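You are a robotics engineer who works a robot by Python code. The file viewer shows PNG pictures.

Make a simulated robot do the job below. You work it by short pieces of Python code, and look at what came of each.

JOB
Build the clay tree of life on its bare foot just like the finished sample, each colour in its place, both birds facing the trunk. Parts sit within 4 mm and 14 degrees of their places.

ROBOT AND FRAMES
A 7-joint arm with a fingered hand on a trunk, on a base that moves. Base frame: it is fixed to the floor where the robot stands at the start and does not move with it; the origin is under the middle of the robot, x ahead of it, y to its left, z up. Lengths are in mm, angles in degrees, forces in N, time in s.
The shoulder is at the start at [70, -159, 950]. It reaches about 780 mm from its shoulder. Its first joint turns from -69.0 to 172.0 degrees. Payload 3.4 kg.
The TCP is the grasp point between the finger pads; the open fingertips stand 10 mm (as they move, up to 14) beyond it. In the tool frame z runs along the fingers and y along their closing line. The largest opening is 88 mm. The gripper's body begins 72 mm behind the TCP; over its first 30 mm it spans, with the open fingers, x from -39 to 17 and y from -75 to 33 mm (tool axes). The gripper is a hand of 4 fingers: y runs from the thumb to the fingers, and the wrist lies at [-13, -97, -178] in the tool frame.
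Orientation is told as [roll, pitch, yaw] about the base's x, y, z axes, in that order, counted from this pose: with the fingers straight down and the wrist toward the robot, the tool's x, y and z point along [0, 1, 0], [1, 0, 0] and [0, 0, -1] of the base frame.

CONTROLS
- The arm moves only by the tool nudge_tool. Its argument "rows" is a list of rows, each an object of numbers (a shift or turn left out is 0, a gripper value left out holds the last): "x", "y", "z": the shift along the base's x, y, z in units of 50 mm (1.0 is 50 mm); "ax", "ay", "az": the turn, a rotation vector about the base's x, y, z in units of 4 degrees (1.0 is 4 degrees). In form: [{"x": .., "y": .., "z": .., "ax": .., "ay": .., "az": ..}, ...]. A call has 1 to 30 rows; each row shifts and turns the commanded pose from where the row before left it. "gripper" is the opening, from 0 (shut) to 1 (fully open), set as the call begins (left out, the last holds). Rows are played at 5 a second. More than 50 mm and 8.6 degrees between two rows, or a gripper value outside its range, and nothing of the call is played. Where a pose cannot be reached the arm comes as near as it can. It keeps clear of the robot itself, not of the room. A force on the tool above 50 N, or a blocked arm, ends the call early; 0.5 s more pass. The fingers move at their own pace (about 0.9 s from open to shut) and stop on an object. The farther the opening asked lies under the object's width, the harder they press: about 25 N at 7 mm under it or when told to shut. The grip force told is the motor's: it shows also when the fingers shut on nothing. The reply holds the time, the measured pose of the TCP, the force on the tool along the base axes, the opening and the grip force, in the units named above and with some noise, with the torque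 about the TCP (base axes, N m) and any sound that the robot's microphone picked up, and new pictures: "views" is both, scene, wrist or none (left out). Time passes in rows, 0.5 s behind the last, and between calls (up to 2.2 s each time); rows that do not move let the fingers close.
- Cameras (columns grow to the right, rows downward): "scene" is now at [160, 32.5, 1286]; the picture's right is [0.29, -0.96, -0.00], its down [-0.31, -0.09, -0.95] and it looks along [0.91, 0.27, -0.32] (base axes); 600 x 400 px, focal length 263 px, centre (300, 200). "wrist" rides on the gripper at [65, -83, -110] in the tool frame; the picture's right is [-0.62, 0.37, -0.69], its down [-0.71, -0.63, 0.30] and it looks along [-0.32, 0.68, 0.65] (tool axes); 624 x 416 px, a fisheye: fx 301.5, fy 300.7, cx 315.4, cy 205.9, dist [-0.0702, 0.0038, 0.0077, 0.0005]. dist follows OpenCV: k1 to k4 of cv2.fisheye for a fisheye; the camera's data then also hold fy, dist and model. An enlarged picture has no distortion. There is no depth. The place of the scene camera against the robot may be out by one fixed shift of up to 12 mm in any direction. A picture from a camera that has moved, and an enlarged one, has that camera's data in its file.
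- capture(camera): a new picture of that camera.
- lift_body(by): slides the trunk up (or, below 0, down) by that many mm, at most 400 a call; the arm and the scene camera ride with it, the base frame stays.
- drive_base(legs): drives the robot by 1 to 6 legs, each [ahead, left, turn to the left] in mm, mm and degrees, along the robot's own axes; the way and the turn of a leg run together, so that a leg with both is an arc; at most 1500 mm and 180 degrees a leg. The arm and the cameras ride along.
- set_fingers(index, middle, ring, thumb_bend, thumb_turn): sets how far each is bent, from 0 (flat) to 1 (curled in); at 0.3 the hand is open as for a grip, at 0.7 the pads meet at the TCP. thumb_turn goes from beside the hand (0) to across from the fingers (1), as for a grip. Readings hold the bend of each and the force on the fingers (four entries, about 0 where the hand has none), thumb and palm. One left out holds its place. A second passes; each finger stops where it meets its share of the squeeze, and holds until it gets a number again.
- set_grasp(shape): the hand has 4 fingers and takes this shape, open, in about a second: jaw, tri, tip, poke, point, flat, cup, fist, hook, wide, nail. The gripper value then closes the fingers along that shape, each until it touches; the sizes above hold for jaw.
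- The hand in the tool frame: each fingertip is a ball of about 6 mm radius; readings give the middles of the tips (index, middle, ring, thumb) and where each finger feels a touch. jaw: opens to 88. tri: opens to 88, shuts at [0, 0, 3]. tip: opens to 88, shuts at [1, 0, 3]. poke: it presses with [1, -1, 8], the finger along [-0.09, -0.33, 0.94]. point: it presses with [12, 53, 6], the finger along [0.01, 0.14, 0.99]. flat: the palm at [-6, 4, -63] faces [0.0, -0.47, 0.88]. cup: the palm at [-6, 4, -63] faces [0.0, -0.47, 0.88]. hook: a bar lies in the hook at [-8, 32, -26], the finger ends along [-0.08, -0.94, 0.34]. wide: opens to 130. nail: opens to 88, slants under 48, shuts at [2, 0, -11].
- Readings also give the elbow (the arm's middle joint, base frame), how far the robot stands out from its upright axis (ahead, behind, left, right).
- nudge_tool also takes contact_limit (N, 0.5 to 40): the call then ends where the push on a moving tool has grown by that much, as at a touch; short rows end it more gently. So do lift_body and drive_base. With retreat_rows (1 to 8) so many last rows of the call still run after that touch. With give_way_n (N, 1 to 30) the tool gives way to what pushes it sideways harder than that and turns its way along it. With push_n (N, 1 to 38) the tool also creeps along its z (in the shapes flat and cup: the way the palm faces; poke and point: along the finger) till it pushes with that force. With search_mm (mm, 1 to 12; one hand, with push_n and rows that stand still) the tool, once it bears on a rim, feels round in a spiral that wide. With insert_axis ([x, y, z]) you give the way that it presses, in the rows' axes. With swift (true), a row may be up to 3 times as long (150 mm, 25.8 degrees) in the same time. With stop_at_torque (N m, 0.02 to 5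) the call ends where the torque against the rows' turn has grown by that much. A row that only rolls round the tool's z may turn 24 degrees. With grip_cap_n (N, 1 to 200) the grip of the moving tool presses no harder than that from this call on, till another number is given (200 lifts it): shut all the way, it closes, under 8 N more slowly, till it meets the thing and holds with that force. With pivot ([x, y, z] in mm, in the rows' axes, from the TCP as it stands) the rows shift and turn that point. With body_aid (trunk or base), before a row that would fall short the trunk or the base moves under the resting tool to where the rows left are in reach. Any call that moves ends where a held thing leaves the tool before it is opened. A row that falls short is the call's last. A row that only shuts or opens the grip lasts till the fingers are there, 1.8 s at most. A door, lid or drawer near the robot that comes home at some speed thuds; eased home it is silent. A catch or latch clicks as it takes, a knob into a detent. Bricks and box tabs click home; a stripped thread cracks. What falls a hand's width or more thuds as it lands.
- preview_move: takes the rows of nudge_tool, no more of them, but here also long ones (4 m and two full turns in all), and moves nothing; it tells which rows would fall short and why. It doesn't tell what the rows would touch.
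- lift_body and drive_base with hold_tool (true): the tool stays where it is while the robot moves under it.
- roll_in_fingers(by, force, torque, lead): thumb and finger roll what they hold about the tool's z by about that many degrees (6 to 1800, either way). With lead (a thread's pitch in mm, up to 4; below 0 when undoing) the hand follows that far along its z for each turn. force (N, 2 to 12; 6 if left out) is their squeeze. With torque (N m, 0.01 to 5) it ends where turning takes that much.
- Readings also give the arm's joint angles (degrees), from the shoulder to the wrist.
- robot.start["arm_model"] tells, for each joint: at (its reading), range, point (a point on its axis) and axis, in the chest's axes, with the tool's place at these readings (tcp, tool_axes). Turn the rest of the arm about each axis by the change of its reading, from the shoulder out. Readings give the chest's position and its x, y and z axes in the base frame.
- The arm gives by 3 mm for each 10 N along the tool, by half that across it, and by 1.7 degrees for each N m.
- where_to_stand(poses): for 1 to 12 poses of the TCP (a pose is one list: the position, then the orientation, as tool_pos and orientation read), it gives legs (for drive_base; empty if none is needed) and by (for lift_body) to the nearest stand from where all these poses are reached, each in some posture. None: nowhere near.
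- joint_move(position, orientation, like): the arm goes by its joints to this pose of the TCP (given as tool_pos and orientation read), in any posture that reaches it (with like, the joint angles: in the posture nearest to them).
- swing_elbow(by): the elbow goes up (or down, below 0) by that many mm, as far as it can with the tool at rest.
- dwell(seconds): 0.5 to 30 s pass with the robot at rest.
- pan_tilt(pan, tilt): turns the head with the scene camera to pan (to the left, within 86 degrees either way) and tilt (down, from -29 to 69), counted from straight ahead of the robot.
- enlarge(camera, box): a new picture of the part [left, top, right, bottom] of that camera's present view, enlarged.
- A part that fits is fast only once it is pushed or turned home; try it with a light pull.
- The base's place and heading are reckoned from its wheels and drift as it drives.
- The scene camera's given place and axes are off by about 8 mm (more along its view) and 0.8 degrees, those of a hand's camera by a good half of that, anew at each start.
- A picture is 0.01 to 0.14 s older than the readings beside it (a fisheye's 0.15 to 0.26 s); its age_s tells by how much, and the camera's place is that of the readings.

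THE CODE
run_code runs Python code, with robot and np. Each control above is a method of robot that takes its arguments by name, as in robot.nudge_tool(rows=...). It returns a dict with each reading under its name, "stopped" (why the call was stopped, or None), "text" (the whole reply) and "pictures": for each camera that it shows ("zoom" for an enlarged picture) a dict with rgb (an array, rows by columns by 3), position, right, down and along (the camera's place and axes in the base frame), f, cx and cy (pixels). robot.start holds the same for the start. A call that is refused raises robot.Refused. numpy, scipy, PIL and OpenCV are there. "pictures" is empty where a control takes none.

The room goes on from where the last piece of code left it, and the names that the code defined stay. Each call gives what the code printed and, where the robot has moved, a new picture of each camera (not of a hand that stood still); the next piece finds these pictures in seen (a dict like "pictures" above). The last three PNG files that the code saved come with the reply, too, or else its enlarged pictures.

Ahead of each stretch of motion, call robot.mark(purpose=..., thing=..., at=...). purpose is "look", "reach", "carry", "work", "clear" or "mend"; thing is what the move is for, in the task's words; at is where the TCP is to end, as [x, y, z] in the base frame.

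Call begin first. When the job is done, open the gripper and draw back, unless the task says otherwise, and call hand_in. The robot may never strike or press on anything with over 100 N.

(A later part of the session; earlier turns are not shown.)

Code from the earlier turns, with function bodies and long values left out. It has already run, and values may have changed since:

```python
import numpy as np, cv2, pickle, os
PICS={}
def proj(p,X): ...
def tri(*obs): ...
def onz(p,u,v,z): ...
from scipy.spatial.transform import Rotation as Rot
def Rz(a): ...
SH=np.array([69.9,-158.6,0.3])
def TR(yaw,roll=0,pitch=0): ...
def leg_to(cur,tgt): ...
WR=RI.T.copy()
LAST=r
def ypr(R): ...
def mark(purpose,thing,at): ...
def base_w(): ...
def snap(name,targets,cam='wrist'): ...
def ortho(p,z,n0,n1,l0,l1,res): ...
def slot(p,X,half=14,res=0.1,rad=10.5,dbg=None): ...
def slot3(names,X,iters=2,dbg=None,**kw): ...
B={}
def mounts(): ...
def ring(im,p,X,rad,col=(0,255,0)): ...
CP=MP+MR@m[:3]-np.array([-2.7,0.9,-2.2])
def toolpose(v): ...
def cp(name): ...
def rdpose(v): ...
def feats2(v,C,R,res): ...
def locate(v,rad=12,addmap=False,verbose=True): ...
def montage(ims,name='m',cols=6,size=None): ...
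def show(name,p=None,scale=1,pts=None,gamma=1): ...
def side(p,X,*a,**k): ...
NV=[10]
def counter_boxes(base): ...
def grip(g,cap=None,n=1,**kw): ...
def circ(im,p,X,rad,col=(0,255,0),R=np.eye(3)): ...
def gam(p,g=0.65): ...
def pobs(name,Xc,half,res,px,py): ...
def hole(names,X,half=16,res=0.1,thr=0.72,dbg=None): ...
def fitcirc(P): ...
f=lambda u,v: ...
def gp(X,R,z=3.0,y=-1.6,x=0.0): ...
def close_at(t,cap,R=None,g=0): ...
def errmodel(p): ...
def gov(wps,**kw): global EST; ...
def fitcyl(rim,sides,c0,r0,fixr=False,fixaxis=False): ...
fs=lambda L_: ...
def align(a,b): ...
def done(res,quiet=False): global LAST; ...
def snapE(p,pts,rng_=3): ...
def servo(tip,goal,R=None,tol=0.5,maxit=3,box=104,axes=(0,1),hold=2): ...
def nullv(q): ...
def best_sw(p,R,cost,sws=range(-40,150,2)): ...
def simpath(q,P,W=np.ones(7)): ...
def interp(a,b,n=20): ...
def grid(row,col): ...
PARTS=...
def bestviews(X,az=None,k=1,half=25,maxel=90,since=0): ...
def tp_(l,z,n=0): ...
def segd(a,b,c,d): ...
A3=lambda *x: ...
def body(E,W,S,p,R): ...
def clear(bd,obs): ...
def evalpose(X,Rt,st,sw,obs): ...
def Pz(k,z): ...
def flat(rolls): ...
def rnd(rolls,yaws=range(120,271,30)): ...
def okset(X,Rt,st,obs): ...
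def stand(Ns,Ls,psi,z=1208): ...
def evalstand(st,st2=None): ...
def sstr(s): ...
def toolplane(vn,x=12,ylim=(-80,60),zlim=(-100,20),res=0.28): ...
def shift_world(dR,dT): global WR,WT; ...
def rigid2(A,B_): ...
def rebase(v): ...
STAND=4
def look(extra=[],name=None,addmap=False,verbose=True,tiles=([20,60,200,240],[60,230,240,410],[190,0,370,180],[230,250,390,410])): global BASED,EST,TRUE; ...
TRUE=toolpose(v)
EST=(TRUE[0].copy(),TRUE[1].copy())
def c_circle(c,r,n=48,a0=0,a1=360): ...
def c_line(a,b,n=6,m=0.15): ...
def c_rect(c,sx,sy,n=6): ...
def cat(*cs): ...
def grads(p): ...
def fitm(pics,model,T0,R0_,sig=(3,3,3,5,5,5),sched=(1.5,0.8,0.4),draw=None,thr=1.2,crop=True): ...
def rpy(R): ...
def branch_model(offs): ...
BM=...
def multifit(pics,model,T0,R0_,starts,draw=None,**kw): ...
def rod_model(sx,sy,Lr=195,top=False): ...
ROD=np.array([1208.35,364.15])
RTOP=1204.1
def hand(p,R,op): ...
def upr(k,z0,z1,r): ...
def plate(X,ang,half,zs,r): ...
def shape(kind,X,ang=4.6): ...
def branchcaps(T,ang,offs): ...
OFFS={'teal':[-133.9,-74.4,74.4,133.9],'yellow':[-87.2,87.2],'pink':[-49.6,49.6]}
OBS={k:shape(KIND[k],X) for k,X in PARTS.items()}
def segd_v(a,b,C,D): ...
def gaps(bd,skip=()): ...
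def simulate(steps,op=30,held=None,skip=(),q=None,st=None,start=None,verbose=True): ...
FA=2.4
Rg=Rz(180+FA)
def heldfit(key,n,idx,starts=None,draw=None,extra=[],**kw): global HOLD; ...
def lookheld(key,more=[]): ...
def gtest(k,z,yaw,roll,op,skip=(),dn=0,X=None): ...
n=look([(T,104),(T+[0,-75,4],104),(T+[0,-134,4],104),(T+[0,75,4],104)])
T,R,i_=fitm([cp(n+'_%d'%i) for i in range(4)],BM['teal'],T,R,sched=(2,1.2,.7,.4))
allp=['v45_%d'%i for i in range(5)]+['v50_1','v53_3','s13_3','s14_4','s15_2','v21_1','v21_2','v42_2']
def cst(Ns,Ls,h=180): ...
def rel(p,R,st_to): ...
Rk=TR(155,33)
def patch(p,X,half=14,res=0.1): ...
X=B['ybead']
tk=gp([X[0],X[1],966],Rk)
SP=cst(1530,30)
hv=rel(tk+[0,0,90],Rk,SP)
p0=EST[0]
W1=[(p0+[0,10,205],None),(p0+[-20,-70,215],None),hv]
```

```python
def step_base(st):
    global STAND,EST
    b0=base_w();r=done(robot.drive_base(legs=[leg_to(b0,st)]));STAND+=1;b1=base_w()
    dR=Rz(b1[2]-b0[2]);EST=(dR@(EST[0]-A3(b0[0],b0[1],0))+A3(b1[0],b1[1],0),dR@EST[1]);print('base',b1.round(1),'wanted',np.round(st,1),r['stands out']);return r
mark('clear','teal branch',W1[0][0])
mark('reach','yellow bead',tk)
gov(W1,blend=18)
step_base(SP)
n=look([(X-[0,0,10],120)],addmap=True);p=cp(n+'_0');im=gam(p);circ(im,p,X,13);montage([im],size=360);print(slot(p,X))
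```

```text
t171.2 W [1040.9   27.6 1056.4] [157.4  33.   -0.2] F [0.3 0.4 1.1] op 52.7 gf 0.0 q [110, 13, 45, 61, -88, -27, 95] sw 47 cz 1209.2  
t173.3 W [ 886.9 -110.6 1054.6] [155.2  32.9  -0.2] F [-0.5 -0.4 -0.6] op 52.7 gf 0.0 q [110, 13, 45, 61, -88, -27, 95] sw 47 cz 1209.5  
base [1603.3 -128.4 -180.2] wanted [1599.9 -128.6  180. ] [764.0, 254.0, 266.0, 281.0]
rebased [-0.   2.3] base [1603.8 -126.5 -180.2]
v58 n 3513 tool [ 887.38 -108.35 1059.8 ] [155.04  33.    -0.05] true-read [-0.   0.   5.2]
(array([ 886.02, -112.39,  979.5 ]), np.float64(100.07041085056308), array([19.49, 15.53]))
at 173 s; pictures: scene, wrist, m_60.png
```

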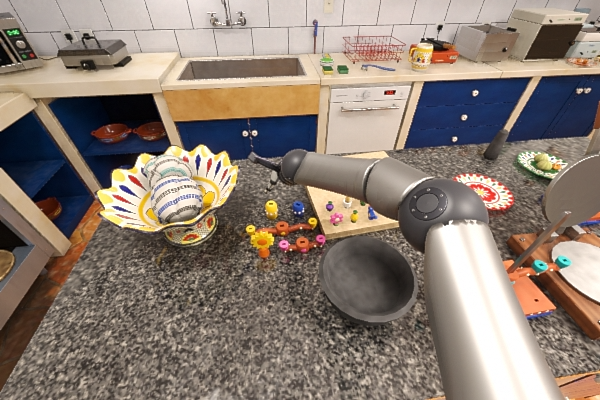

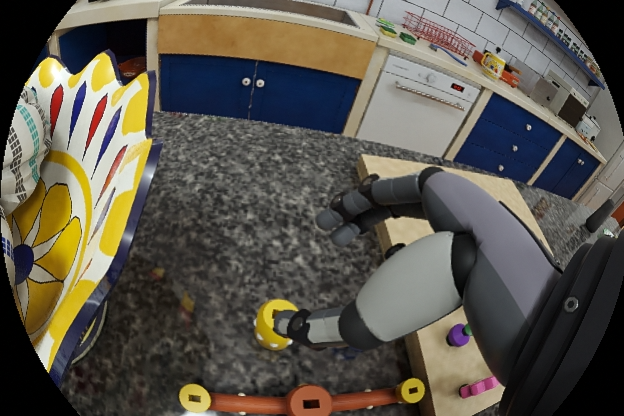

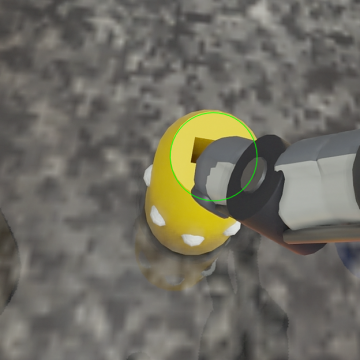

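```python
s=snap('s16',[([900,-250,1050],120),([1250,-100,925],110),([1150,-300,925],110),([750,-100,925],110)],cam='scene');locate(s,rad=25,addmap=True)
q=cp('v58');qs=cp('s16')
for zz in(1060,1075,1090):
    print(zz,[onz(q,*uv,zz)[:2].round(0).tolist() for uv in[(161,145),(140,210),(100,300),(62,372)]],[onz(qs,*uv,zz)[:2].round(0).tolist() for uv in[(238,168),(234,186),(216,209),(190,224)]])
print('camera at the grasp',tk+Rk@CP)
show('s16_0')
```

```text
s16 n 5242 rms 0.17 corr [-12.13   9.38   1.01  -0.01   0.01  -0.11] sd 0.04 0.004
1060 [[808.0, -213.0], [865.0, -207.0], [921.0, -214.0], [963.0, -228.0]] [[807.0, -200.0], [888.0, -208.0], [971.0, -247.0], [1013.0, -301.0]]
1075 [[826.0, -204.0], [876.0, -199.0], [925.0, -205.0], [962.0, -218.0]] [[828.0, -197.0], [907.0, -205.0], [987.0, -242.0], [1027.0, -295.0]]
1090 [[844.0, -196.0], [887.0, -192.0], [930.0, -197.0], [962.0, -208.0]] [[850.0, -194.0], [926.0, -201.0], [1003.0, -238.0], [1042.0, -288.0]]
camera at the grasp [ 955.91 -148.   1095.24]
at 173 s; pictures: v_s16_0_61.png
```

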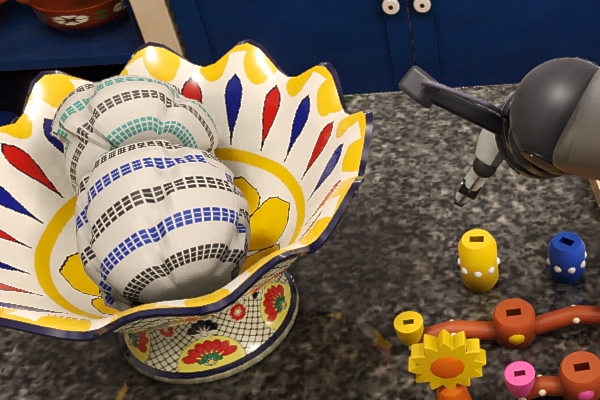

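```python
tk=gp([X[0],X[1],965],Rk)
gov([(tk+[0,0,40],Rk),(tk,None)],step=24,blend=15,hold=2)
n=look([(X-[0,0,18],140)]);p=cp(n+'_0');im=gam(p);circ(im,p,X,13);circ(im,p,X-[0,0,55],13);montage([im],size=400)
print('off',Rk.T@(TRUE[0]-tk),slot(p,X))
```

```text
t175.7 W [ 883.9 -110.5  962.6] [155.3  32.9  -0.2] F [ 0.2  0.  -0.2] op 52.7 gf 0.1 q [100, 7, 38, 54, -95, -18, 106] sw 40 cz 1209.5  
v59 n 3315 tool [ 882.29 -113.82  967.46] [155.05  32.94   0.01] true-read [-1.6 -3.4  4.9]
off [0.98 0.82 0.71] (array([ 883.83, -115.48,  979.5 ]), np.float64(83.31531058671521), array([12.67,  7.71]))
at 176 s; pictures: scene, wrist, m_62.png
```

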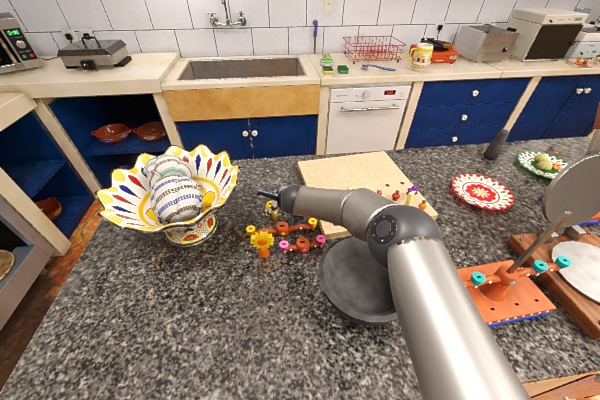

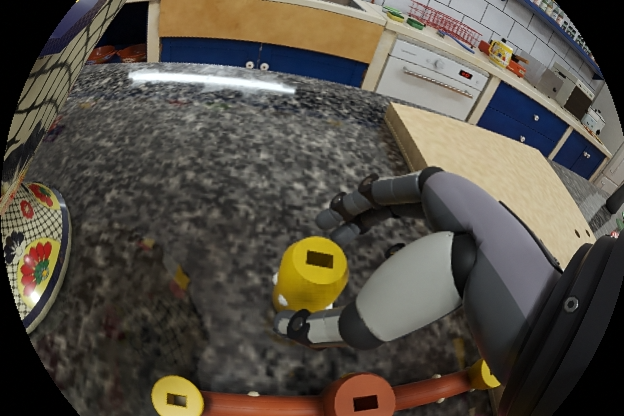

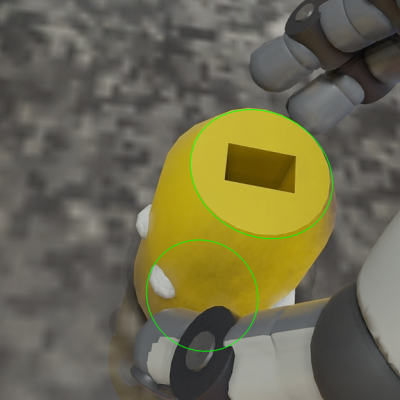

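```python
def sil(r,z0,z1,c,n=12,o=(0,0)):
    d=c[:2]-np.array(o);D=np.linalg.norm(d);a=np.arctan2(d[1],d[0]);b=np.arccos(min(r/D,1))
    return cat(*[c_line([o[0]+r*np.cos(a+s*b),o[1]+r*np.sin(a+s*b),z0],[o[0]+r*np.cos(a+s*b),o[1]+r*np.sin(a+s*b),z1],n,0.) for s in(1,-1)])
def bead_model(h): return lambda c:cat(c_circle([0,0,0],12.9),c_rect([0,0,0],7.75,12.7),sil(16.8,-11,-h+11,c,20))
BM['ybead']=bead_model(55);BM['bbead']=bead_model(42);HT={'teal':30.3,'yellow':30.3,'pink':30.3,'ybead':55.05,'bbead':42.1}
T0=np.array([883.83,-115.48,979.5]);R0b=Rz(83.3+90)
dr=[];T,R,i_=fitm([cp(n+'_0')],BM['ybead'],T0,R0b,draw=dr);print(T,rpy(R),i_)
grip(0,cap=16)
assert 20<LAST['opening']<32
HOLD=(TRUE[1].T@(T0-TRUE[0]),TRUE[1].T@R0b)
R=Rg@HOLD[1].T;t=np.r_[ROD,RTOP+55+16]-R@HOLD[0];SQ=cst(1695,140);hv=rel(t,R,SQ);p0=EST[0]
W1=[(p0+[0,8,80],None),hv];print(hv[0],ypr(R))
held=[(HOLD[0]-HOLD[1]@A3(0,0,14),HOLD[0]-HOLD[1]@A3(0,0,41),17)]
o=simulate(W1+[('base',SQ),(t-[0,0,190],R)],op=26,skip=('ybead',),held=None);o=simulate(W1+[('base',SQ)],op=26,skip=('ybead',),held=held);montage(dr,size=300)
```

```text
[ 883.4  -115.27  978.82] [  0.02   0.24 173.17] {'n': 106, 'inl': 0.94, 'd': array([-0.43,  0.21, -0.68, -0.05, -0.24, -0.13])}
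t177.3 W [ 884.1 -110.4  962.3] [155.2  32.9  -0.2] F [-0.2  0.1  0. ] op 25.8 gf 16.0 q [100, 7, 38, 54, -95, -18, 106] sw 40 cz 1209.5  
   tips [[7.5, 18.0, 3.1], [-8.0, 16.9, 3.0], [-20.4, -6.3, -50.1], [0.9, -22.6, 2.3]] ff [7.1, 6.8, 0.0, 0.0, 14.7, 0.1] tq [0.02, 0.0, -0.01]
[1047.04  259.86 1263.06] [164.15  32.94   0.01]
sim: joint margin (30, 1) Dmax 534 head 346 sw [46, 92, 92, 80] q [124, 78, 49, 80, -58, -41, 14] gaps {'rod': (5, 'thumb1')}
sim: joint margin (30, 1) Dmax 534 head 346 sw [46, 92, 92] q [140, 67, 57, 65, -59, -66, 21] gaps {'rod': (12, 'held0')}
at 177 s; pictures: scene, wrist, m_63.png
```

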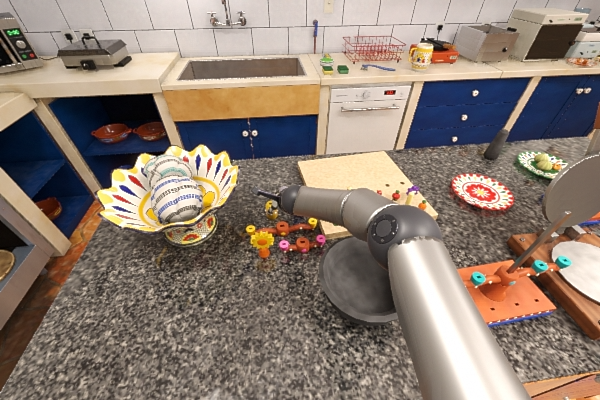

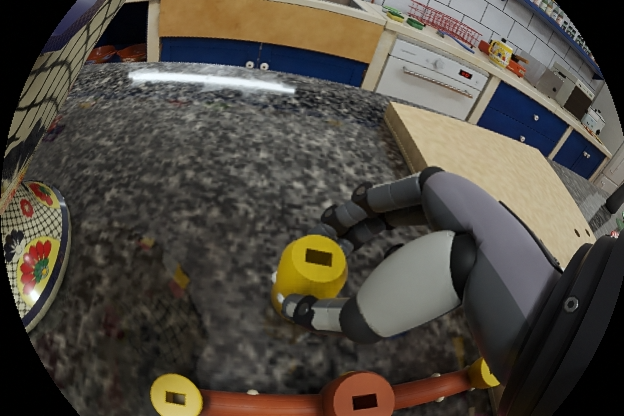

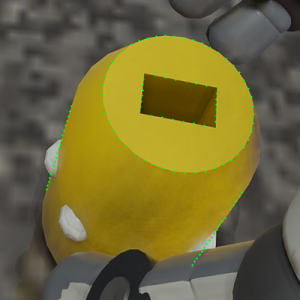

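```python
mark('carry','yellow bead (onto the rod)',t-[0,0,190])
gov(W1,blend=25)
step_base(SQ)
def sceneat(X,size=66):
    NV[0]+=1;nm='s%d'%(NV[0]+100);b=base_w()
    s=snap(nm,[(X,size),([1270,b[1]+80,925],110),([1080,b[1]-170,925],110),([1290,b[1]+400,925],110)],cam='scene');locate(s,rad=25,verbose=False);assert s['n']>100;return cp(nm+'_0')
def lookheld(key,more=[]):
    T=EST[0]+EST[1]@HOLD[0];R=EST[1]@HOLD[1];offs=OFFS.get(key,[])
    tg=[(T-[0,0,10 if 'bead' in key else 0],125 if 'bead' in key else 104)]+[(T+R@A3(0,o,4),104) for o in offs if (EST[1].T@R@A3(0,o,0))[0]>-80]
    return look(tg+more),range(len(tg))
n,idx=lookheld('ybead');dr=[];T,R=heldfit('ybead',n,idx,draw=dr);ps=sceneat(T-[0,0,25]);T,R=heldfit('ybead',n,idx,draw=dr,extra=[ps])
print('bottom of hole',T-R@A3(0,0,55)-np.r_[ROD,RTOP]);montage(dr,cols=3,size=360)
```

```text
t181.2 W [1050.3  261.2 1257.1] [163.9  33.2  -0.4] F [ 0.3  0.1 -0.2] op 24.0 gf 16.4 q [140, 68, 56, 67, -59, -65, 21] sw 92 cz 1210.2  
t183.2 W [1207.6  368.1 1257.3] [164.3  33.    0. ] F [ 0.1  0.7 -1.4] op 24.0 gf 16.0 q [140, 67, 56, 66, -59, -65, 21] sw 92 cz 1210.5  
base [1763.8  -15.4 -179.5] wanted [1764.9  -18.6  180. ] [600.0, 251.0, 265.0, 512.0]
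rebased [ 0.  10.4] base [1756.9  -22.4 -179.5]
v60 n 5778 tool [1200.32  360.69 1259.74] [164.26  32.99   0.07] true-read [-0.   0.   2.4]
held [1201.4   359.37 1271.79] [   2.74   -1.63 -174.4 ] {'n': 94, 'inl': 0.97, 'd': array([-0.7 ,  0.06, -0.  , -2.79,  1.48,  3.12])} moved [-0.7   0.06 -0.  ]
held [1202.15  359.19 1272.92] [   2.77   -0.18 -174.19] {'n': 162, 'inl': 0.69, 'd': array([ 0.75, -0.18,  1.14,  0.12, -1.45,  0.21])} moved [ 0.75 -0.18  1.14]
bottom of hole [-6.11 -7.63 13.89]
at 183 s; pictures: scene, wrist, m_64.png
```

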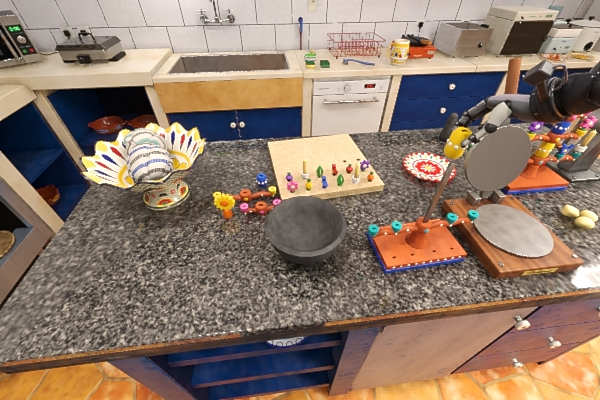

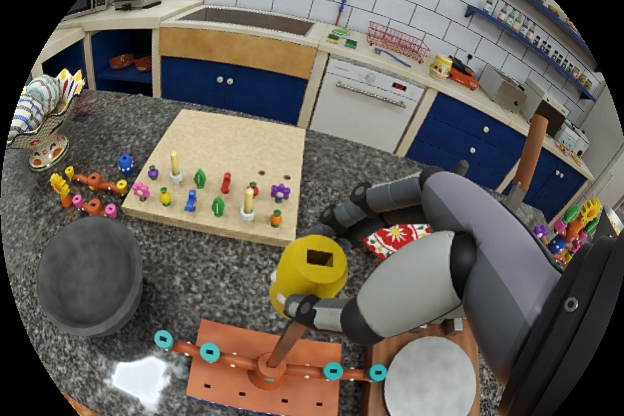

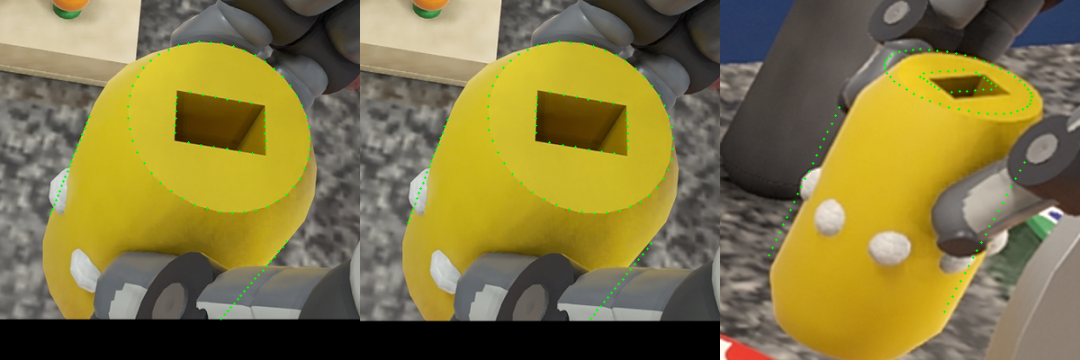

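```python
def scaled(m,k=0.994):
    return (lambda c:(m(c)[0]*k,m(c)[1])) if callable(m) else (m[0]*k,m[1])
for k in list(BM): BM[k]=scaled(BM[k])
T,R=heldfit('ybead',n,idx)
EST=(EST[0]+[6,6,0],EST[1]);STAND+=1
R=Rg@HOLD[1].T;tip=HOLD[0]-HOLD[1]@A3(0,0,55.05);t=np.r_[ROD,RTOP+5]-R@tip
gov([(t,R)],step=9,rstep=2,hold=2)
n,idx=lookheld('ybead');dr=[];T,R=heldfit('ybead',n,idx);ps=sceneat(T-[0,0,25]);T,R=heldfit('ybead',n,idx,draw=dr,extra=[ps])
print('bottom of hole',T-R@A3(0,0,55)-np.r_[ROD,RTOP]);montage(dr,cols=3,size=360)
```

```text
held [1201.86  359.24 1272.48] [   2.73   -1.64 -174.29] {'n': 94, 'inl': 0.97, 'd': array([-0.29,  0.05, -0.45, -0.1 ,  1.45, -0.1 ])} moved [-0.29  0.05 -0.45]
t184.4 W [1198.7  359.2 1248.5] [161.   30.1   0.2] F [-0.3 -0.2 -0.8] op 24.0 gf 15.8 q [142, 68, 53, 71, -65, -64, 27] sw 91 cz 1209.9  
rebased [-0.1  4. ] base [1759.6  -21.  -179.5]
v62 n 5417 tool [1202.    361.6  1251.88] [161.05  30.1    0.4 ] true-read [0.  0.  3.4]
held [1202.77  359.48 1264.61] [  0.75   1.19 179.49] {'n': 94, 'inl': 0.94, 'd': array([-0.4 , -0.01,  0.05, -0.56, -1.47, -3.07])} moved [-0.4  -0.01  0.05]
held [1202.56  359.6  1264.18] [  0.53   1.09 179.43] {'n': 198, 'inl': 0.85, 'd': array([-0.22,  0.13, -0.43,  0.22,  0.1 , -0.06])} moved [-0.22  0.13 -0.43]
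bottom of hole [-4.75 -5.06  5.09]
at 184 s; pictures: scene, wrist, m_65.png
```

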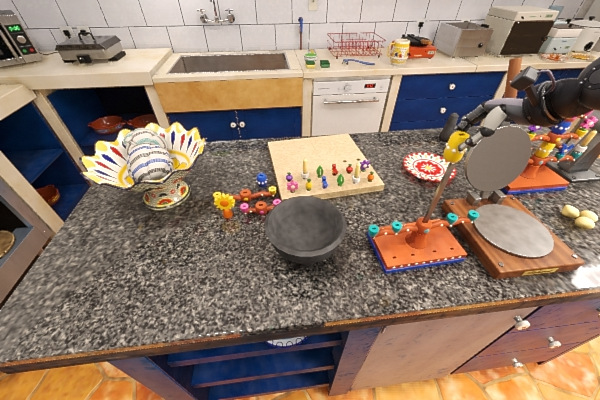

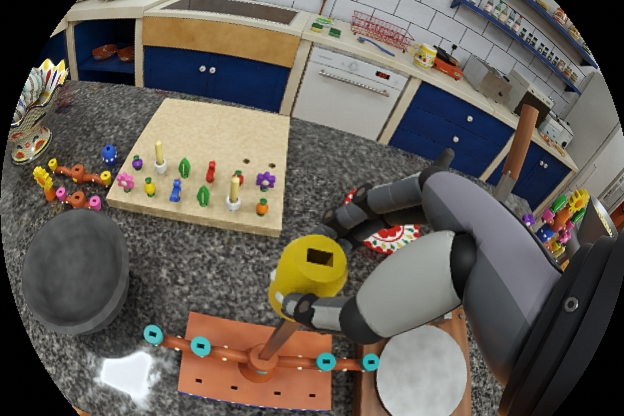

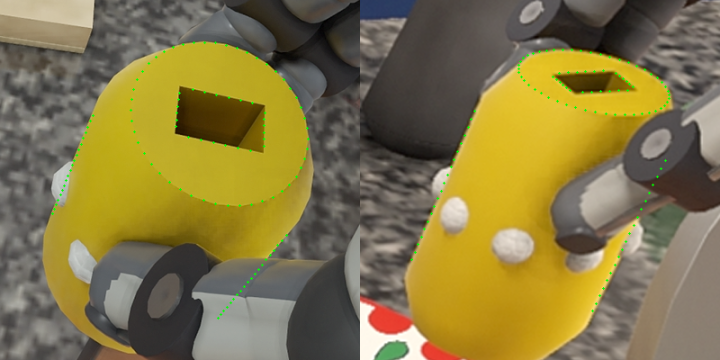

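```python
def servo_rod(key,T,R,gap=2.5,tol=0.8,atol=(1.3,2.0),maxit=4,stereo=True):
    for it in range(maxit+1):
        e=T-R@A3(0,0,HT[key])-np.r_[ROD,RTOP+gap];a=np.degrees(Rot.from_matrix(R@Rg.T).as_rotvec());print('  hole off',e.round(2),'angles',a.round(2))
        if (np.abs(e[:2]).max()<tol and np.abs(a[:2]).max()<atol[0] and abs(a[2])<atol[1]) or it==maxit: break
        Rt=Rg@HOLD[1].T if (np.abs(a[:2]).max()>0.6 or abs(a[2])>1) else TRUE[1];tip=HOLD[0]-HOLD[1]@A3(0,0,HT[key])
        gov([(np.r_[ROD,RTOP+gap]-Rt@tip,Rt)],step=8,rstep=2,ease=np.linalg.norm(e)>5,hold=2)
        n,idx=lookheld(key);T,R=heldfit(key,n,idx)
        if stereo: T,R=heldfit(key,n,idx,extra=[sceneat(T-[0,0,HT[key]/2])])
    return T,R
T,R=servo_rod('ybead',T,R);montage([gam(PICS['v%d_0'%(NV[0]-1)])],size=200)
```

```text
hole off [-4.75 -5.06  2.54] angles [-0.51 -1.09 -2.98]
t185.5 W [1208.9  367.  1246.9] [164.   29.9  -0.6] F [ 0.4 -0.1 -0.6] op 24.0 gf 15.7 q [142, 69, 54, 70, -63, -65, 22] sw 92 cz 1209.9  
v64 n 5539 tool [1207.45  366.52 1249.54] [163.79  29.74  -0.47] true-read [-1.5 -0.4  2.6]
held [1208.41  364.3  1262.14] [   0.16    0.37 -177.72] {'n': 94, 'inl': 0.95, 'd': array([ 0.15, -0.13,  0.33, -0.25, -0.01,  0.12])} moved [ 0.15 -0.13  0.33]
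held [1208.47  364.3  1262.16] [  -0.13    0.83 -177.8 ] {'n': 203, 'inl': 0.82, 'd': array([ 0.06,  0.  ,  0.02,  0.3 , -0.45, -0.08])} moved [0.06 0.   0.02]
  hole off [0.91 0.3  0.52] angles [ 0.16 -0.83 -0.2 ]
t186.5 W [1208.8  366.6 1246.5] [163.9  30.1  -1.6] F [ 0.   0.2 -0.5] op 24.0 gf 15.6 q [142, 70, 54, 71, -63, -64, 22] sw 93 cz 1209.9  
v66 n 5305 tool [1207.3   366.03 1249.32] [163.99  30.02  -1.55] true-read [-1.5 -0.5  2.8]
held [1208.9   364.05 1261.77] [  -0.21   -1.78 -175.29] {'n': 92, 'inl': 0.97, 'd': array([ 0.33,  0.24, -0.15, -0.08,  1.5 ,  2.3 ])} moved [ 0.33  0.24 -0.15]
held [1208.9   364.08 1261.69] [  -0.35   -1.4  -175.32] {'n': 198, 'inl': 0.87, 'd': array([-0.  ,  0.02, -0.08,  0.17, -0.38, -0.03])} moved [-0.    0.02 -0.08]
  hole off [-0.82  0.15  0.06] angles [0.26 1.41 2.27]
t187.4 W [1208.2  366.6 1247.4] [161.8  29.9  -0.1] F [-0.4  0.1 -0.5] op 24.1 gf 16.0 q [143, 69, 53, 71, -65, -64, 25] sw 92 cz 1209.9  
v68 n 5577 tool [1207.53  366.   1248.78] [162.06  29.94  -0.05] true-read [-0.7 -0.6  1.4]
held [1208.51  363.72 1261.6 ] [   0.45    0.74 -179.29] {'n': 94, 'inl': 0.95, 'd': array([-0.23, -0.35,  0.4 , -0.33, -0.71, -2.03])} moved [-0.23 -0.35  0.4 ]
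held [1208.36  363.79 1261.32] [   0.4     0.64 -179.23] {'n': 199, 'inl': 0.95, 'd': array([-0.16,  0.07, -0.28,  0.05,  0.1 ,  0.06])} moved [-0.16  0.07 -0.28]
  hole off [ 0.63 -0.73 -0.33] angles [-0.38 -0.65 -1.63]
at 187 s; pictures: scene, wrist, m_66.png
```

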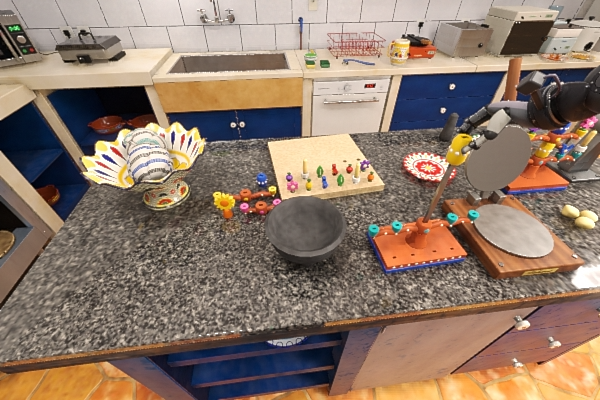

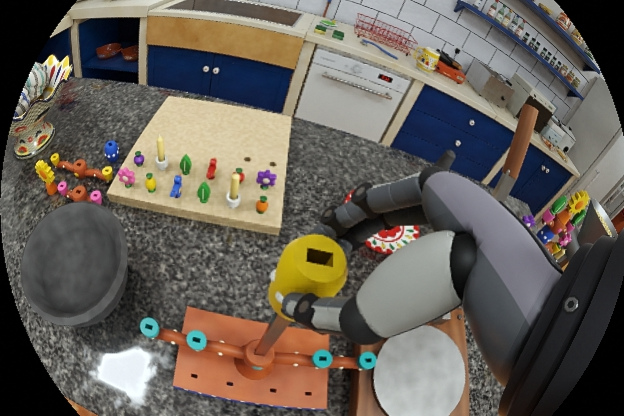

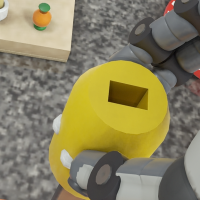

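```python
def thread(key,zseat,first=None,lim=5):
    """from just over the rod's top down to the seat"""
    T=TRUE[0]+TRUE[1]@HOLD[0];R=TRUE[1]@HOLD[1];b=T-R@A3(0,0,HT[key]);p0=EST[0];e=(ROD-b[:2])*0.7
    d1=min(first or 32,b[2]-zseat-8)
    r=gov([(p0+np.r_[e,-2],None),(p0+np.r_[e,-d1],None)],step=5,blend=0,ease=False,contact_limit=lim,hold=1)
    n,idx=lookheld(key);dr=[];T,R=heldfit(key,n,idx,draw=dr);print('rel rod',(T[:2]-ROD).round(2),'bottom',round(T[2]-HT[key],1),LAST['finger forces']);return T,R,r['stopped'],dr
def slide(key,T,zseat,lim=9):
    F=WR@np.array(LAST.get('mean force',LAST['wrist_force']));p0=EST[0];dz=T[2]-HT[key]-zseat-6;s=np.clip(F[:2]*0.25,-1.2,1.2)
    if dz>12:
        r=gov([(p0+np.r_[s,-8],None),(p0+np.r_[s,-dz],None)],step=10,blend=0,ease=False,contact_limit=lim)
        if r['stopped']: return None
        s=0*s;dz=0
    r=gov([(EST[0]+np.r_[s,-dz-11],None)],step=3,ease=False,contact_limit=4,hold=1)
    n,idx=lookheld(key);dr=[];T,R=heldfit(key,n,idx,draw=dr);print('rel rod',(T[:2]-ROD).round(2),'bottom',round(T[2]-HT[key],1),'seat',zseat,LAST['finger forces']);return T,R,r['stopped'],dr
T,R,st,dr=thread('ybead',1029.3,first=40);montage(dr,size=300)
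```

```text
t189.7 W [1207.7  367.1 1206.4] [161.8  29.9  -0.1] F [ 0.2 -0.6  0.2] op 24.1 gf 15.7 q [141, 73, 51, 76, -66, -59, 25] sw 91 cz 1209.9  
v70 n 5074 tool [1207.2   366.45 1209.15] [162.    29.92   0.03] true-read [-0.5 -0.6  2.8]
held [1208.48  364.68 1221.79] [   1.16   -0.05 -177.84] {'n': 94, 'inl': 0.96, 'd': array([ 0.47,  0.43,  0.09, -0.78,  0.76,  1.45])} moved [0.47 0.43 0.09]
rel rod [0.13 0.53] bottom 1166.7 [8.2, 7.5, 0.1, 0.0, 15.7, 0.0]
at 190 s; pictures: scene, wrist, m_67.png
```

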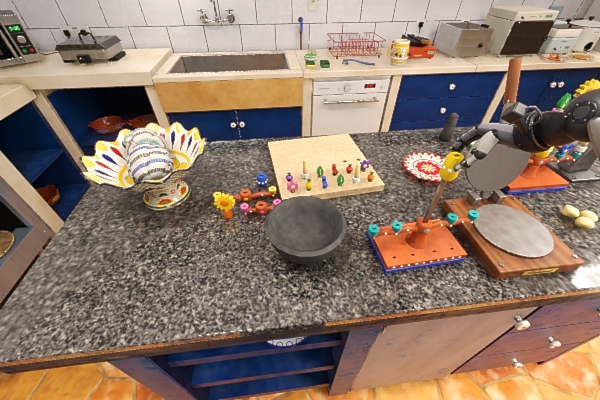

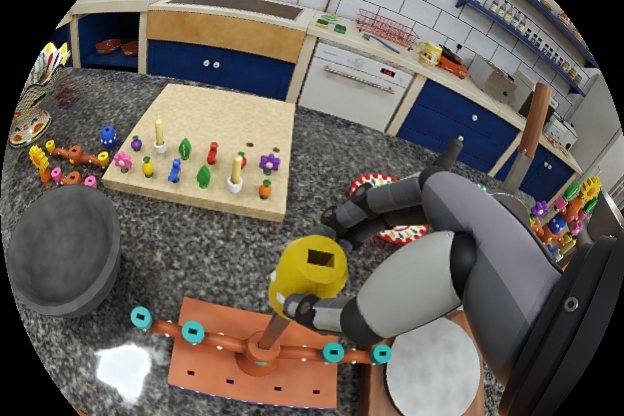

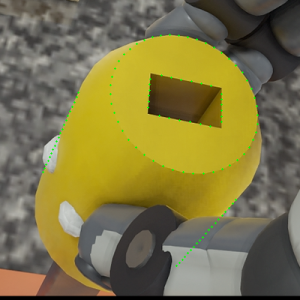

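```python
o=slide('ybead',T,1029.3);T,R,st,dr=o;montage(dr,size=300)
```

```text
t195.4 W [1207.   366.2 1074.3] [162.   30.1  -0.2] F [-0.5  0.1 -0.1] op 23.8 gf 15.6 q [132, 79, 43, 84, -67, -41, 22] sw 82 cz 1209.9  
t197.0 W [1208.   366.9 1066.8] [162.1  29.9  -0.2] F [0.4 0.4 0.7] op 23.5 gf 15.6 q [131, 79, 42, 84, -66, -39, 21] sw 81 cz 1209.8 STOP stopped in row 5: the force on the tool changed by as much as was aske 
v71 n 3252 tool [1206.87  366.33 1070.87] [162.06  29.92  -0.04] true-read [-1.1 -0.6  4.1]
held [1208.1   363.81 1083.5 ] [   0.1     0.23 -179.14] {'n': 79, 'inl': 0.9, 'd': array([-0.06, -0.74, -0.01,  1.04, -0.32, -1.36])} moved [-0.06 -0.74 -0.01]
rel rod [-0.25 -0.34] bottom 1028.5 seat 1029.3 [7.9, 7.4, 0.0, 0.0, 15.1, 0.0]
at 197 s; pictures: scene, wrist, m_68.png
```

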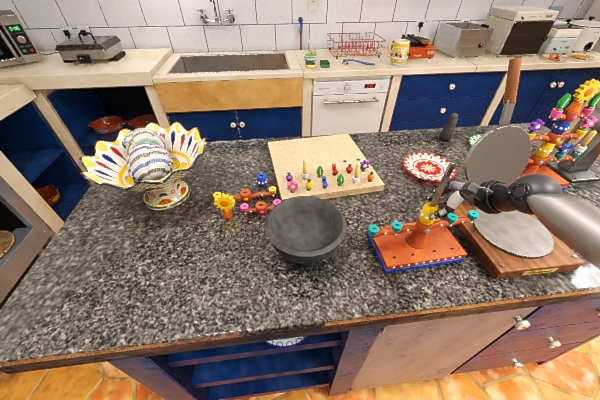

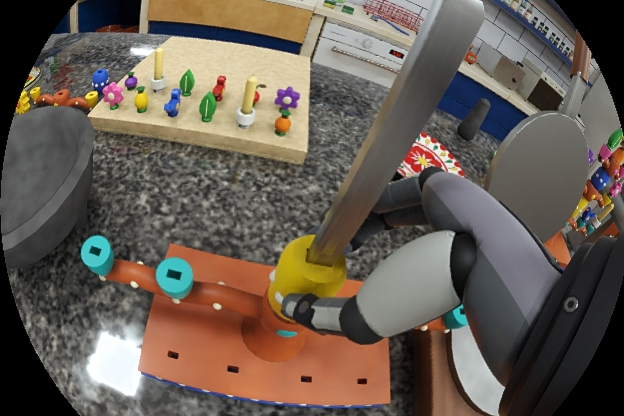

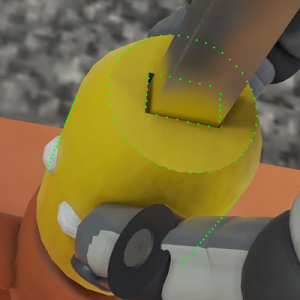

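```python
mark('clear','yellow bead',EST[0]+[0,0,160])
grip(0.56,cap=200)
OBS['ybead']=[(np.r_[ROD,1040],np.r_[ROD,1070],18)]
ims=[]
for k in('bluebird','redbird'):
    X=PARTS[k]+[0,0,18]
    for nm,el in bestviews(X,274.6,k=9,half=18):
        q=cp(nm);sgn=np.sign((q['position']-X)@(Rz(4.6)@A3(0,1,0)));im=side(q,X+sgn*6*(Rz(4.6)@A3(0,1,0)),(28,22),res=.2,az=94.6 if sgn>0 else 274.6)
        if sgn>0: im=im[:,::-1].copy()
        cv2.putText(im,'%s %d'%(nm,el),(60,15),cv2.FONT_HERSHEY_PLAIN,1,(255,0,255));ims.append(im)
montage(ims,cols=6)
```

```text
t198.5 W [1207.7  366.9 1066.6] [162.   29.8  -0.3] F [0.3 0.1 0.2] op 50.5 gf 0.1 q [131, 79, 42, 84, -66, -39, 21] sw 81 cz 1209.9  
   tips [[7.3, 29.9, 2.6], [-7.0, 31.3, 4.1], [-20.6, -6.7, -47.2], [0.2, -32.5, 2.8]] ff [0.0, 0.1, 0.1, 0.1, 0.0, 0.0] tq [0.01, -0.01, 0.0]
at 198 s; pictures: scene, wrist, m_69.png
```

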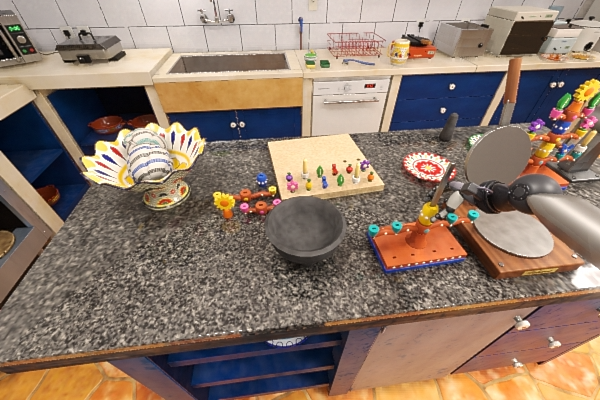

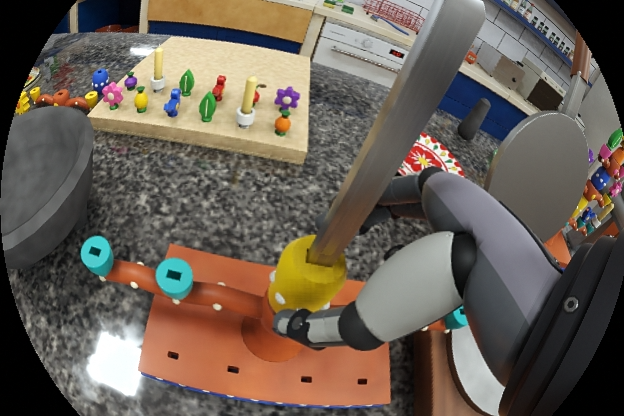

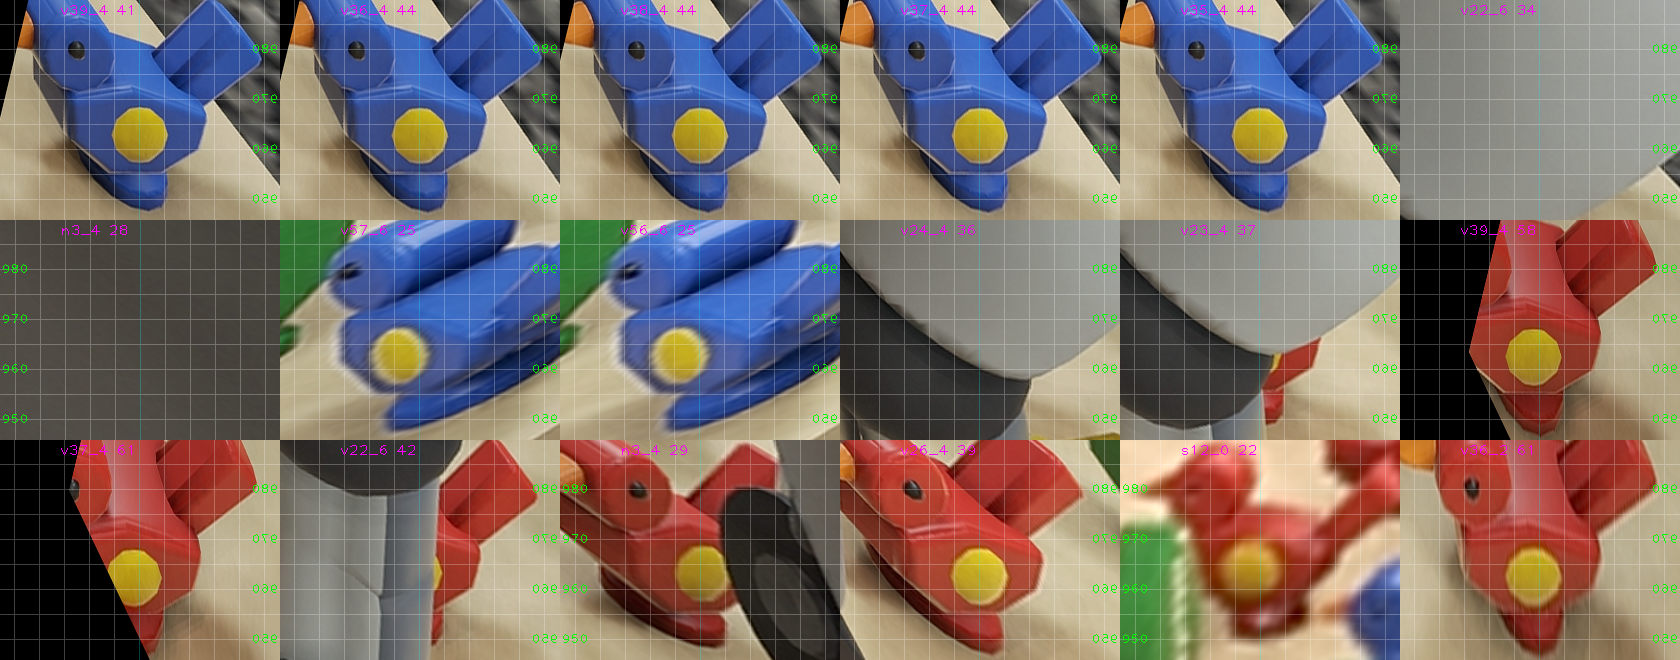

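```python
ZCUP={'teal':1033.3,'yellow':1118.7,'pink':1191.0}
Rk=TR(274.6,-15);X=Pz('bluebird',963.5);tk=gp(X,Rk,y=-2.3);SP=cst(1540,190);hv=rel(tk+[0,0,105],Rk,SP);p0=EST[0]
W1=[(p0+[0,10,160],None),(p0+[-25,-70,170],TR(185,20)),hv];print(hv[0])
o=simulate(W1+[('base',SP),(tk,Rk)],op=30,skip=('bluebird',))
Rp=TR(182.4,-15);tpl=gp(tp_(-74.4,ZCUP['teal']+13.8),Rp,y=-2.3);SQ=cst(1690,170)
def rel2(p,R,st_from,st_to):
    dR=Rz(st_from[2]-st_to[2]);return dR@(np.array(p,float)-A3(st_to[0],st_to[1],0))+A3(st_from[0],st_from[1],0),dR@R
W2=[(tk+[0,0,50],None),rel2(tpl+[0,0,60],Rp,SP,SQ)];print(W2[1][0])
o2=simulate(W2+[('base',SQ),(tpl,Rp)],op=13,skip=('bluebird',),q=o['q'],st=o['st'],start=o['start'])
```

```text
[1102.6   107.66 1071.4 ]
sim: joint margin (26, 1) Dmax 570 head 346 sw [91, 82, 77, 77, 76] q [86, 21, 76, 27, -38, -70, -105] gaps {'ybead': (-2, 'thumb1'), 'floor': (5, 'index1'), 'rod': (6, 'thumb1'), 'yfruit': (6, 'middle3'), 'leaf1': (8, 'thumb2')}
[1059.2   308.94 1110.  ]
sim: joint margin (22, 1) Dmax 568 head 346 sw [76, 55, 55, 52] q [141, 49, 24, 105, -107, -42, 51] gaps {'teal': (7, 'thumb1'), 'rod': (8, 'fore'), 'yfruit': (17, 'middle2'), 'leaf1': (20, 'thumb2')}
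at 198 s; pictures: none, as the robot has not moved
```

```python
Rk=TR(274.6,-25);tk=gp(X,Rk,y=-2.3);Rp=TR(182.4,-25);tpl=gp(tp_(-74.4,ZCUP['teal']+13.8),Rp,y=-2.3)
for sp,sq,off in[((1532,170),(1690,170),-50),((1532,170),(1690,200),-60),((1532,140),(1690,140),-60)]:
    SP=cst(*sp);SQ=cst(*sq);hv=rel(tk+[0,0,105],Rk,SP);W1=[(p0+[0,10,160],None),(p0+[-25,-70,170],TR(185,20)),hv]
    o=simulate(W1+[('base',SP),(tk,Rk)],op=30,skip=('bluebird','ybead'))
    W2=[(tk+[0,0,50],None),rel2(tpl+[0,off,60],Rp,SP,SQ)]
    o2=simulate(W2+[('base',SQ),(tpl+[0,0,40],Rp),(tpl,Rp)],op=13,skip=('bluebird',),q=o['q'],st=o['st'],start=o['start'])
```

```text
sim: joint margin (26, 1) Dmax 537 head 346 sw [91, 82, 79, 79, 77] q [87, 37, 76, 53, -41, -53, -106] gaps {'floor': (4, 'index1'), 'rod': (6, 'thumb1'), 'yfruit': (6, 'middle2'), 'leaf1': (8, 'thumb2')}
sim: joint margin (25, 1) Dmax 535 head 337 sw [78, 46, 46, 48, 47] q [140, 43, 23, 107, -114, -48, 58] gaps {'teal': (6, 'index1'), 'rod': (8, 'fore'), 'yfruit': (17, 'middle2'), 'leaf1': (20, 'thumb2')}
sim: joint margin (26, 1) Dmax 537 head 346 sw [91, 82, 79, 79, 77] q [87, 37, 76, 53, -41, -53, -106] gaps {'floor': (4, 'index1'), 'rod': (6, 'thumb1'), 'yfruit': (6, 'middle2'), 'leaf1': (8, 'thumb2')}
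sim: joint margin (24, 1) Dmax 535 head 318 sw [78, 39, 39, 42, 41] q [140, 35, 22, 108, -112, -47, 64] gaps {'teal': (6, 'index1'), 'rod': (10, 'fore'), 'yfruit': (17, 'middle2'), 'leaf1': (20, 'thumb2')}
sim: joint margin (26, 1) Dmax 543 head 346 sw [91, 82, 79, 79, 77] q [87, 38, 77, 50, -39, -57, -110] gaps {'floor': (4, 'index1'), 'rod': (6, 'thumb1'), 'yfruit': (6, 'middle2'), 'leaf1': (8, 'thumb2')}
sim: joint margin (26, 1) Dmax 542 head 344 sw [78, 52, 52, 56, 54] q [139, 50, 25, 106, -116, -49, 51] gaps {'teal': (6, 'index1'), 'yfruit': (17, 'middle2'), 'leaf1': (20, 'thumb2'), 'rod': (21, 'fore')}
at 198 s; pictures: none, as the robot has not moved
```

```python
_gaps=gaps
def gaps(bd,skip=()):
    arm={k:v for k,v in bd.items() if k in('upper','fore','flange','cam')};o=_gaps({k:v for k,v in bd.items() if k not in arm},skip)
    if arm:
        for k,x in _gaps({k:(a,b,r_+20) for k,(a,b,r_) in arm.items()},skip).items(): o['ARM-'+k]=(x[0]+20,x[1])
    return o
for sp,sq,off,sw in[((1532,140),(1690,140),-60,None),((1532,110),(1690,130),-60,None),((1532,150),(1690,150),-60,45)]:
    SP=cst(*sp);SQ=cst(*sq);hv=rel(tk+[0,0,105],Rk,SP);W1=[(p0+[0,10,160],None),(p0+[-25,-70,170],TR(185,20)),hv]
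    o=simulate(W1+([('swivel',sw)] if sw else [])+[('base',SP),(tk,Rk)],op=30,skip=('bluebird','ybead'))
    W2=[(tk+[0,0,50],None),rel2(tpl+[0,off,60],Rp,SP,SQ)]
    o2=simulate(W2+[('base',SQ),(tpl+[0,0,40],Rp),(tpl,Rp)],op=13,skip=('bluebird',),q=o['q'],st=o['st'],start=o['start'])
```

```text
sim: joint margin (26, 1) Dmax 543 head 346 sw [91, 82, 79, 79, 77] q [87, 38, 77, 50, -39, -57, -110] gaps {'floor': (4, 'index1'), 'rod': (6, 'thumb1'), 'yfruit': (6, 'middle2'), 'leaf1': (8, 'thumb2'), 'ARM-rod': (31, 'fore'), 'ARM-holder1': (39, 'flange')}
sim: joint margin (26, 1) Dmax 542 head 344 sw [78, 52, 52, 56, 54] q [139, 50, 25, 106, -116, -49, 51] gaps {'teal': (6, 'index1'), 'yfruit': (17, 'middle2'), 'leaf1': (20, 'thumb2'), 'ARM-rod': (21, 'fore')}
sim: joint margin (26, 1) Dmax 551 head 346 sw [91, 82, 80, 80, 77] q [86, 39, 77, 44, -37, -61, -115] gaps {'floor': (4, 'index1'), 'rod': (6, 'thumb1'), 'yfruit': (6, 'middle2'), 'leaf1': (8, 'thumb2'), 'ARM-rod': (37, 'fore'), 'ARM-holder1': (39, 'flange')}
sim: joint margin (27, 1) Dmax 549 head 346 sw [78, 56, 56, 60, 58] q [138, 54, 28, 105, -117, -51, 48] gaps {'teal': (6, 'index1'), 'yfruit': (17, 'middle2'), 'leaf1': (20, 'thumb2'), 'ARM-rod': (36, 'fore')}
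sim: joint margin (26, 1) Dmax 541 head 346 sw [91, 82, 79, 45, 45, 45] q [102, 30, 39, 51, 0, -51, -125] gaps {'floor': (4, 'index1'), 'rod': (6, 'thumb1'), 'yfruit': (6, 'middle2'), 'leaf1': (8, 'thumb2'), 'ARM-holder1': (39, 'flange'), 'ARM-rod': (40, 'flange')}
sim: joint margin (4, 2) Dmax 539 head 159 sw [45, -25, -25, -15, -12] q [143, -3, -16, 106, 30, 3, -49] gaps {'teal': (6, 'index1'), 'yfruit': (17, 'middle2'), 'leaf1': (20, 'thumb2')}
at 198 s; pictures: none, as the robot has not moved
```

```python
SP=cst(1532,118);hv=rel(tk+[0,0,105],Rk,SP);p0=EST[0];W1=[(p0+[0,10,160],None),(p0+[-25,-70,170],TR(185,20)),hv]
mark('reach','blue bird',tk)
gov(W1,blend=18)
_step_base=step_base
def step_base(st,more=[]):
    """drive, then fix the frame by the hand camera; its picture lags the stop by a few mm"""
    global EST,STAND
    b0=base_w();_step_base(st);d=base_w()[:2]-b0[:2];n=look(more);EST=(EST[0]+np.r_[2.5*d/np.linalg.norm(d),0],EST[1]);STAND+=1;return n
n=step_base(SP,[(X,110)])
gov([(tk+[0,0,60],Rk),(tk+[0,0,34],None)],step=22,blend=15,hold=2,gripper=0.34)
n=look([(X,110)]);p=cp(n+'_0');im=gam(p);circ(im,p,PARTS['bluebird'],8);montage([im],size=400);print('off',TRUE[0]-tk)
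```

```text
t203.3 W [1109.7  179.  1066.2] [-84.7 -25.2  -0.1] F [ 0.6  0.3 -0.2] op 50.7 gf 0.0 q [99, 39, 73, 49, -38, -66, -105] sw 78 cz 1209.7  
t205.1 W [ 955.4  168.4 1064.4] [-85.5 -25.1  -0.2] F [-0.4 -0.4  0.4] op 50.7 gf 0.1 q [99, 39, 73, 49, -38, -66, -105] sw 78 cz 1211.1  
base [1604.2  -43.2 -180.4] wanted [1601.9  -40.6  180. ] [670.0, 258.0, 261.0, 386.0]
rebased [0.  3.5] base [1607.5  -41.8 -180.4]
v72 n 2693 tool [ 958.64  169.75 1069.6 ] [-85.43 -25.18  -0.16] true-read [-0.   0.   5.2]
t207.2 W [959.4 166.3 996.6] [-85.4 -25.1  -0.1] F [ 0.1 -0.2 -0.1] op 30.4 gf 0.1 q [92, 39, 73, 48, -36, -60, -110] sw 75 cz 1211.1  
rebased [0.1 2.8] base [1605.1  -40.5 -180.4]
v73 n 1165 tool [ 956.62  166.17 1000.09] [-85.4  -25.12  -0.16] true-read [0.  0.  3.5]
off [ 2.06  0.25 33.87]
at 207 s; pictures: scene, wrist, m_70.png
```

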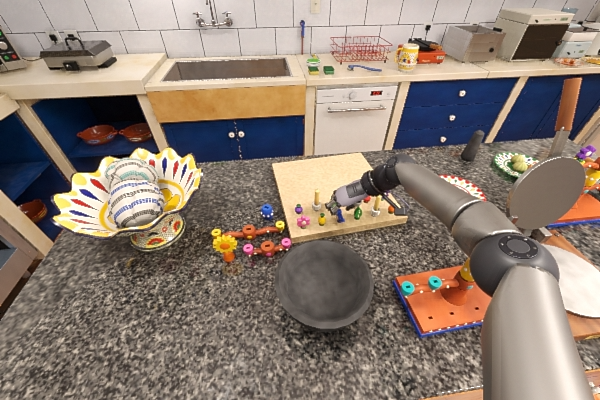

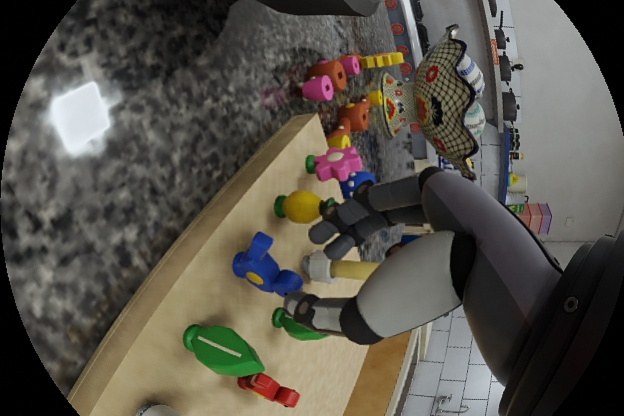

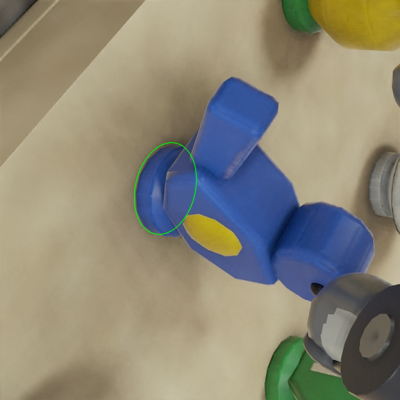

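```python
def partplane(p,T,R,axis,off,ulim,vlim,res=0.08,g=0.6):
    """picture on a plane of the part's frame: axis 'y' -> (x,z) at y=off; 'x' -> (y,z) at x=off; grid 5 mm"""
    us=np.arange(*ulim,res);vs=np.arange(vlim[1],vlim[0],-res);U,Vv=np.meshgrid(us,vs);O=np.full(U.size,off)
    P=np.c_[U.ravel(),O,Vv.ravel()] if axis=='y' else np.c_[O,U.ravel(),Vv.ravel()];uv=proj(p,P@R.T+T)-.5
    im=cv2.remap(gam(p,g),uv[:,0].reshape(U.shape).astype(np.float32),uv[:,1].reshape(U.shape).astype(np.float32),cv2.INTER_CUBIC);o=im.copy()
    for u in range(-100,100,5): x=int(round((u-ulim[0])/res));cv2.line(o,(x,0),(x,2000),(0,255,0) if u==0 else (255,255,255),1);cv2.putText(im,str(u),(x-8,im.shape[0]-3),cv2.FONT_HERSHEY_PLAIN,.8,(255,0,0))
    for w in range(-100,100,5): y=int(round((vlim[1]-w)/res));cv2.line(o,(0,y),(2000,y),(0,255,0) if w==0 else (255,255,255),1);cv2.putText(im,str(w),(0,y+4),cv2.FONT_HERSHEY_PLAIN,.8,(255,0,0))
    return cv2.addWeighted(im,.8,o,.2,0)
RB=Rz(4.6);Tb=PARTS['bluebird']
print('dot',RB.T@(tri((cp('v73_0'),213*1.56,235*1.56),(cp('v39_4'),*proj(cp('v39_4'),Tb+RB@A3(-.2,6,13.1))))[0]-Tb))
montage([partplane(cp(k),Tb,RB,'y',6.2,(-28,28),(-3,40),res=.09) for k in('v73_0','v39_4')])
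```

```text
dot [-1.02  7.08 14.37]
at 207 s; pictures: m_71.png
```

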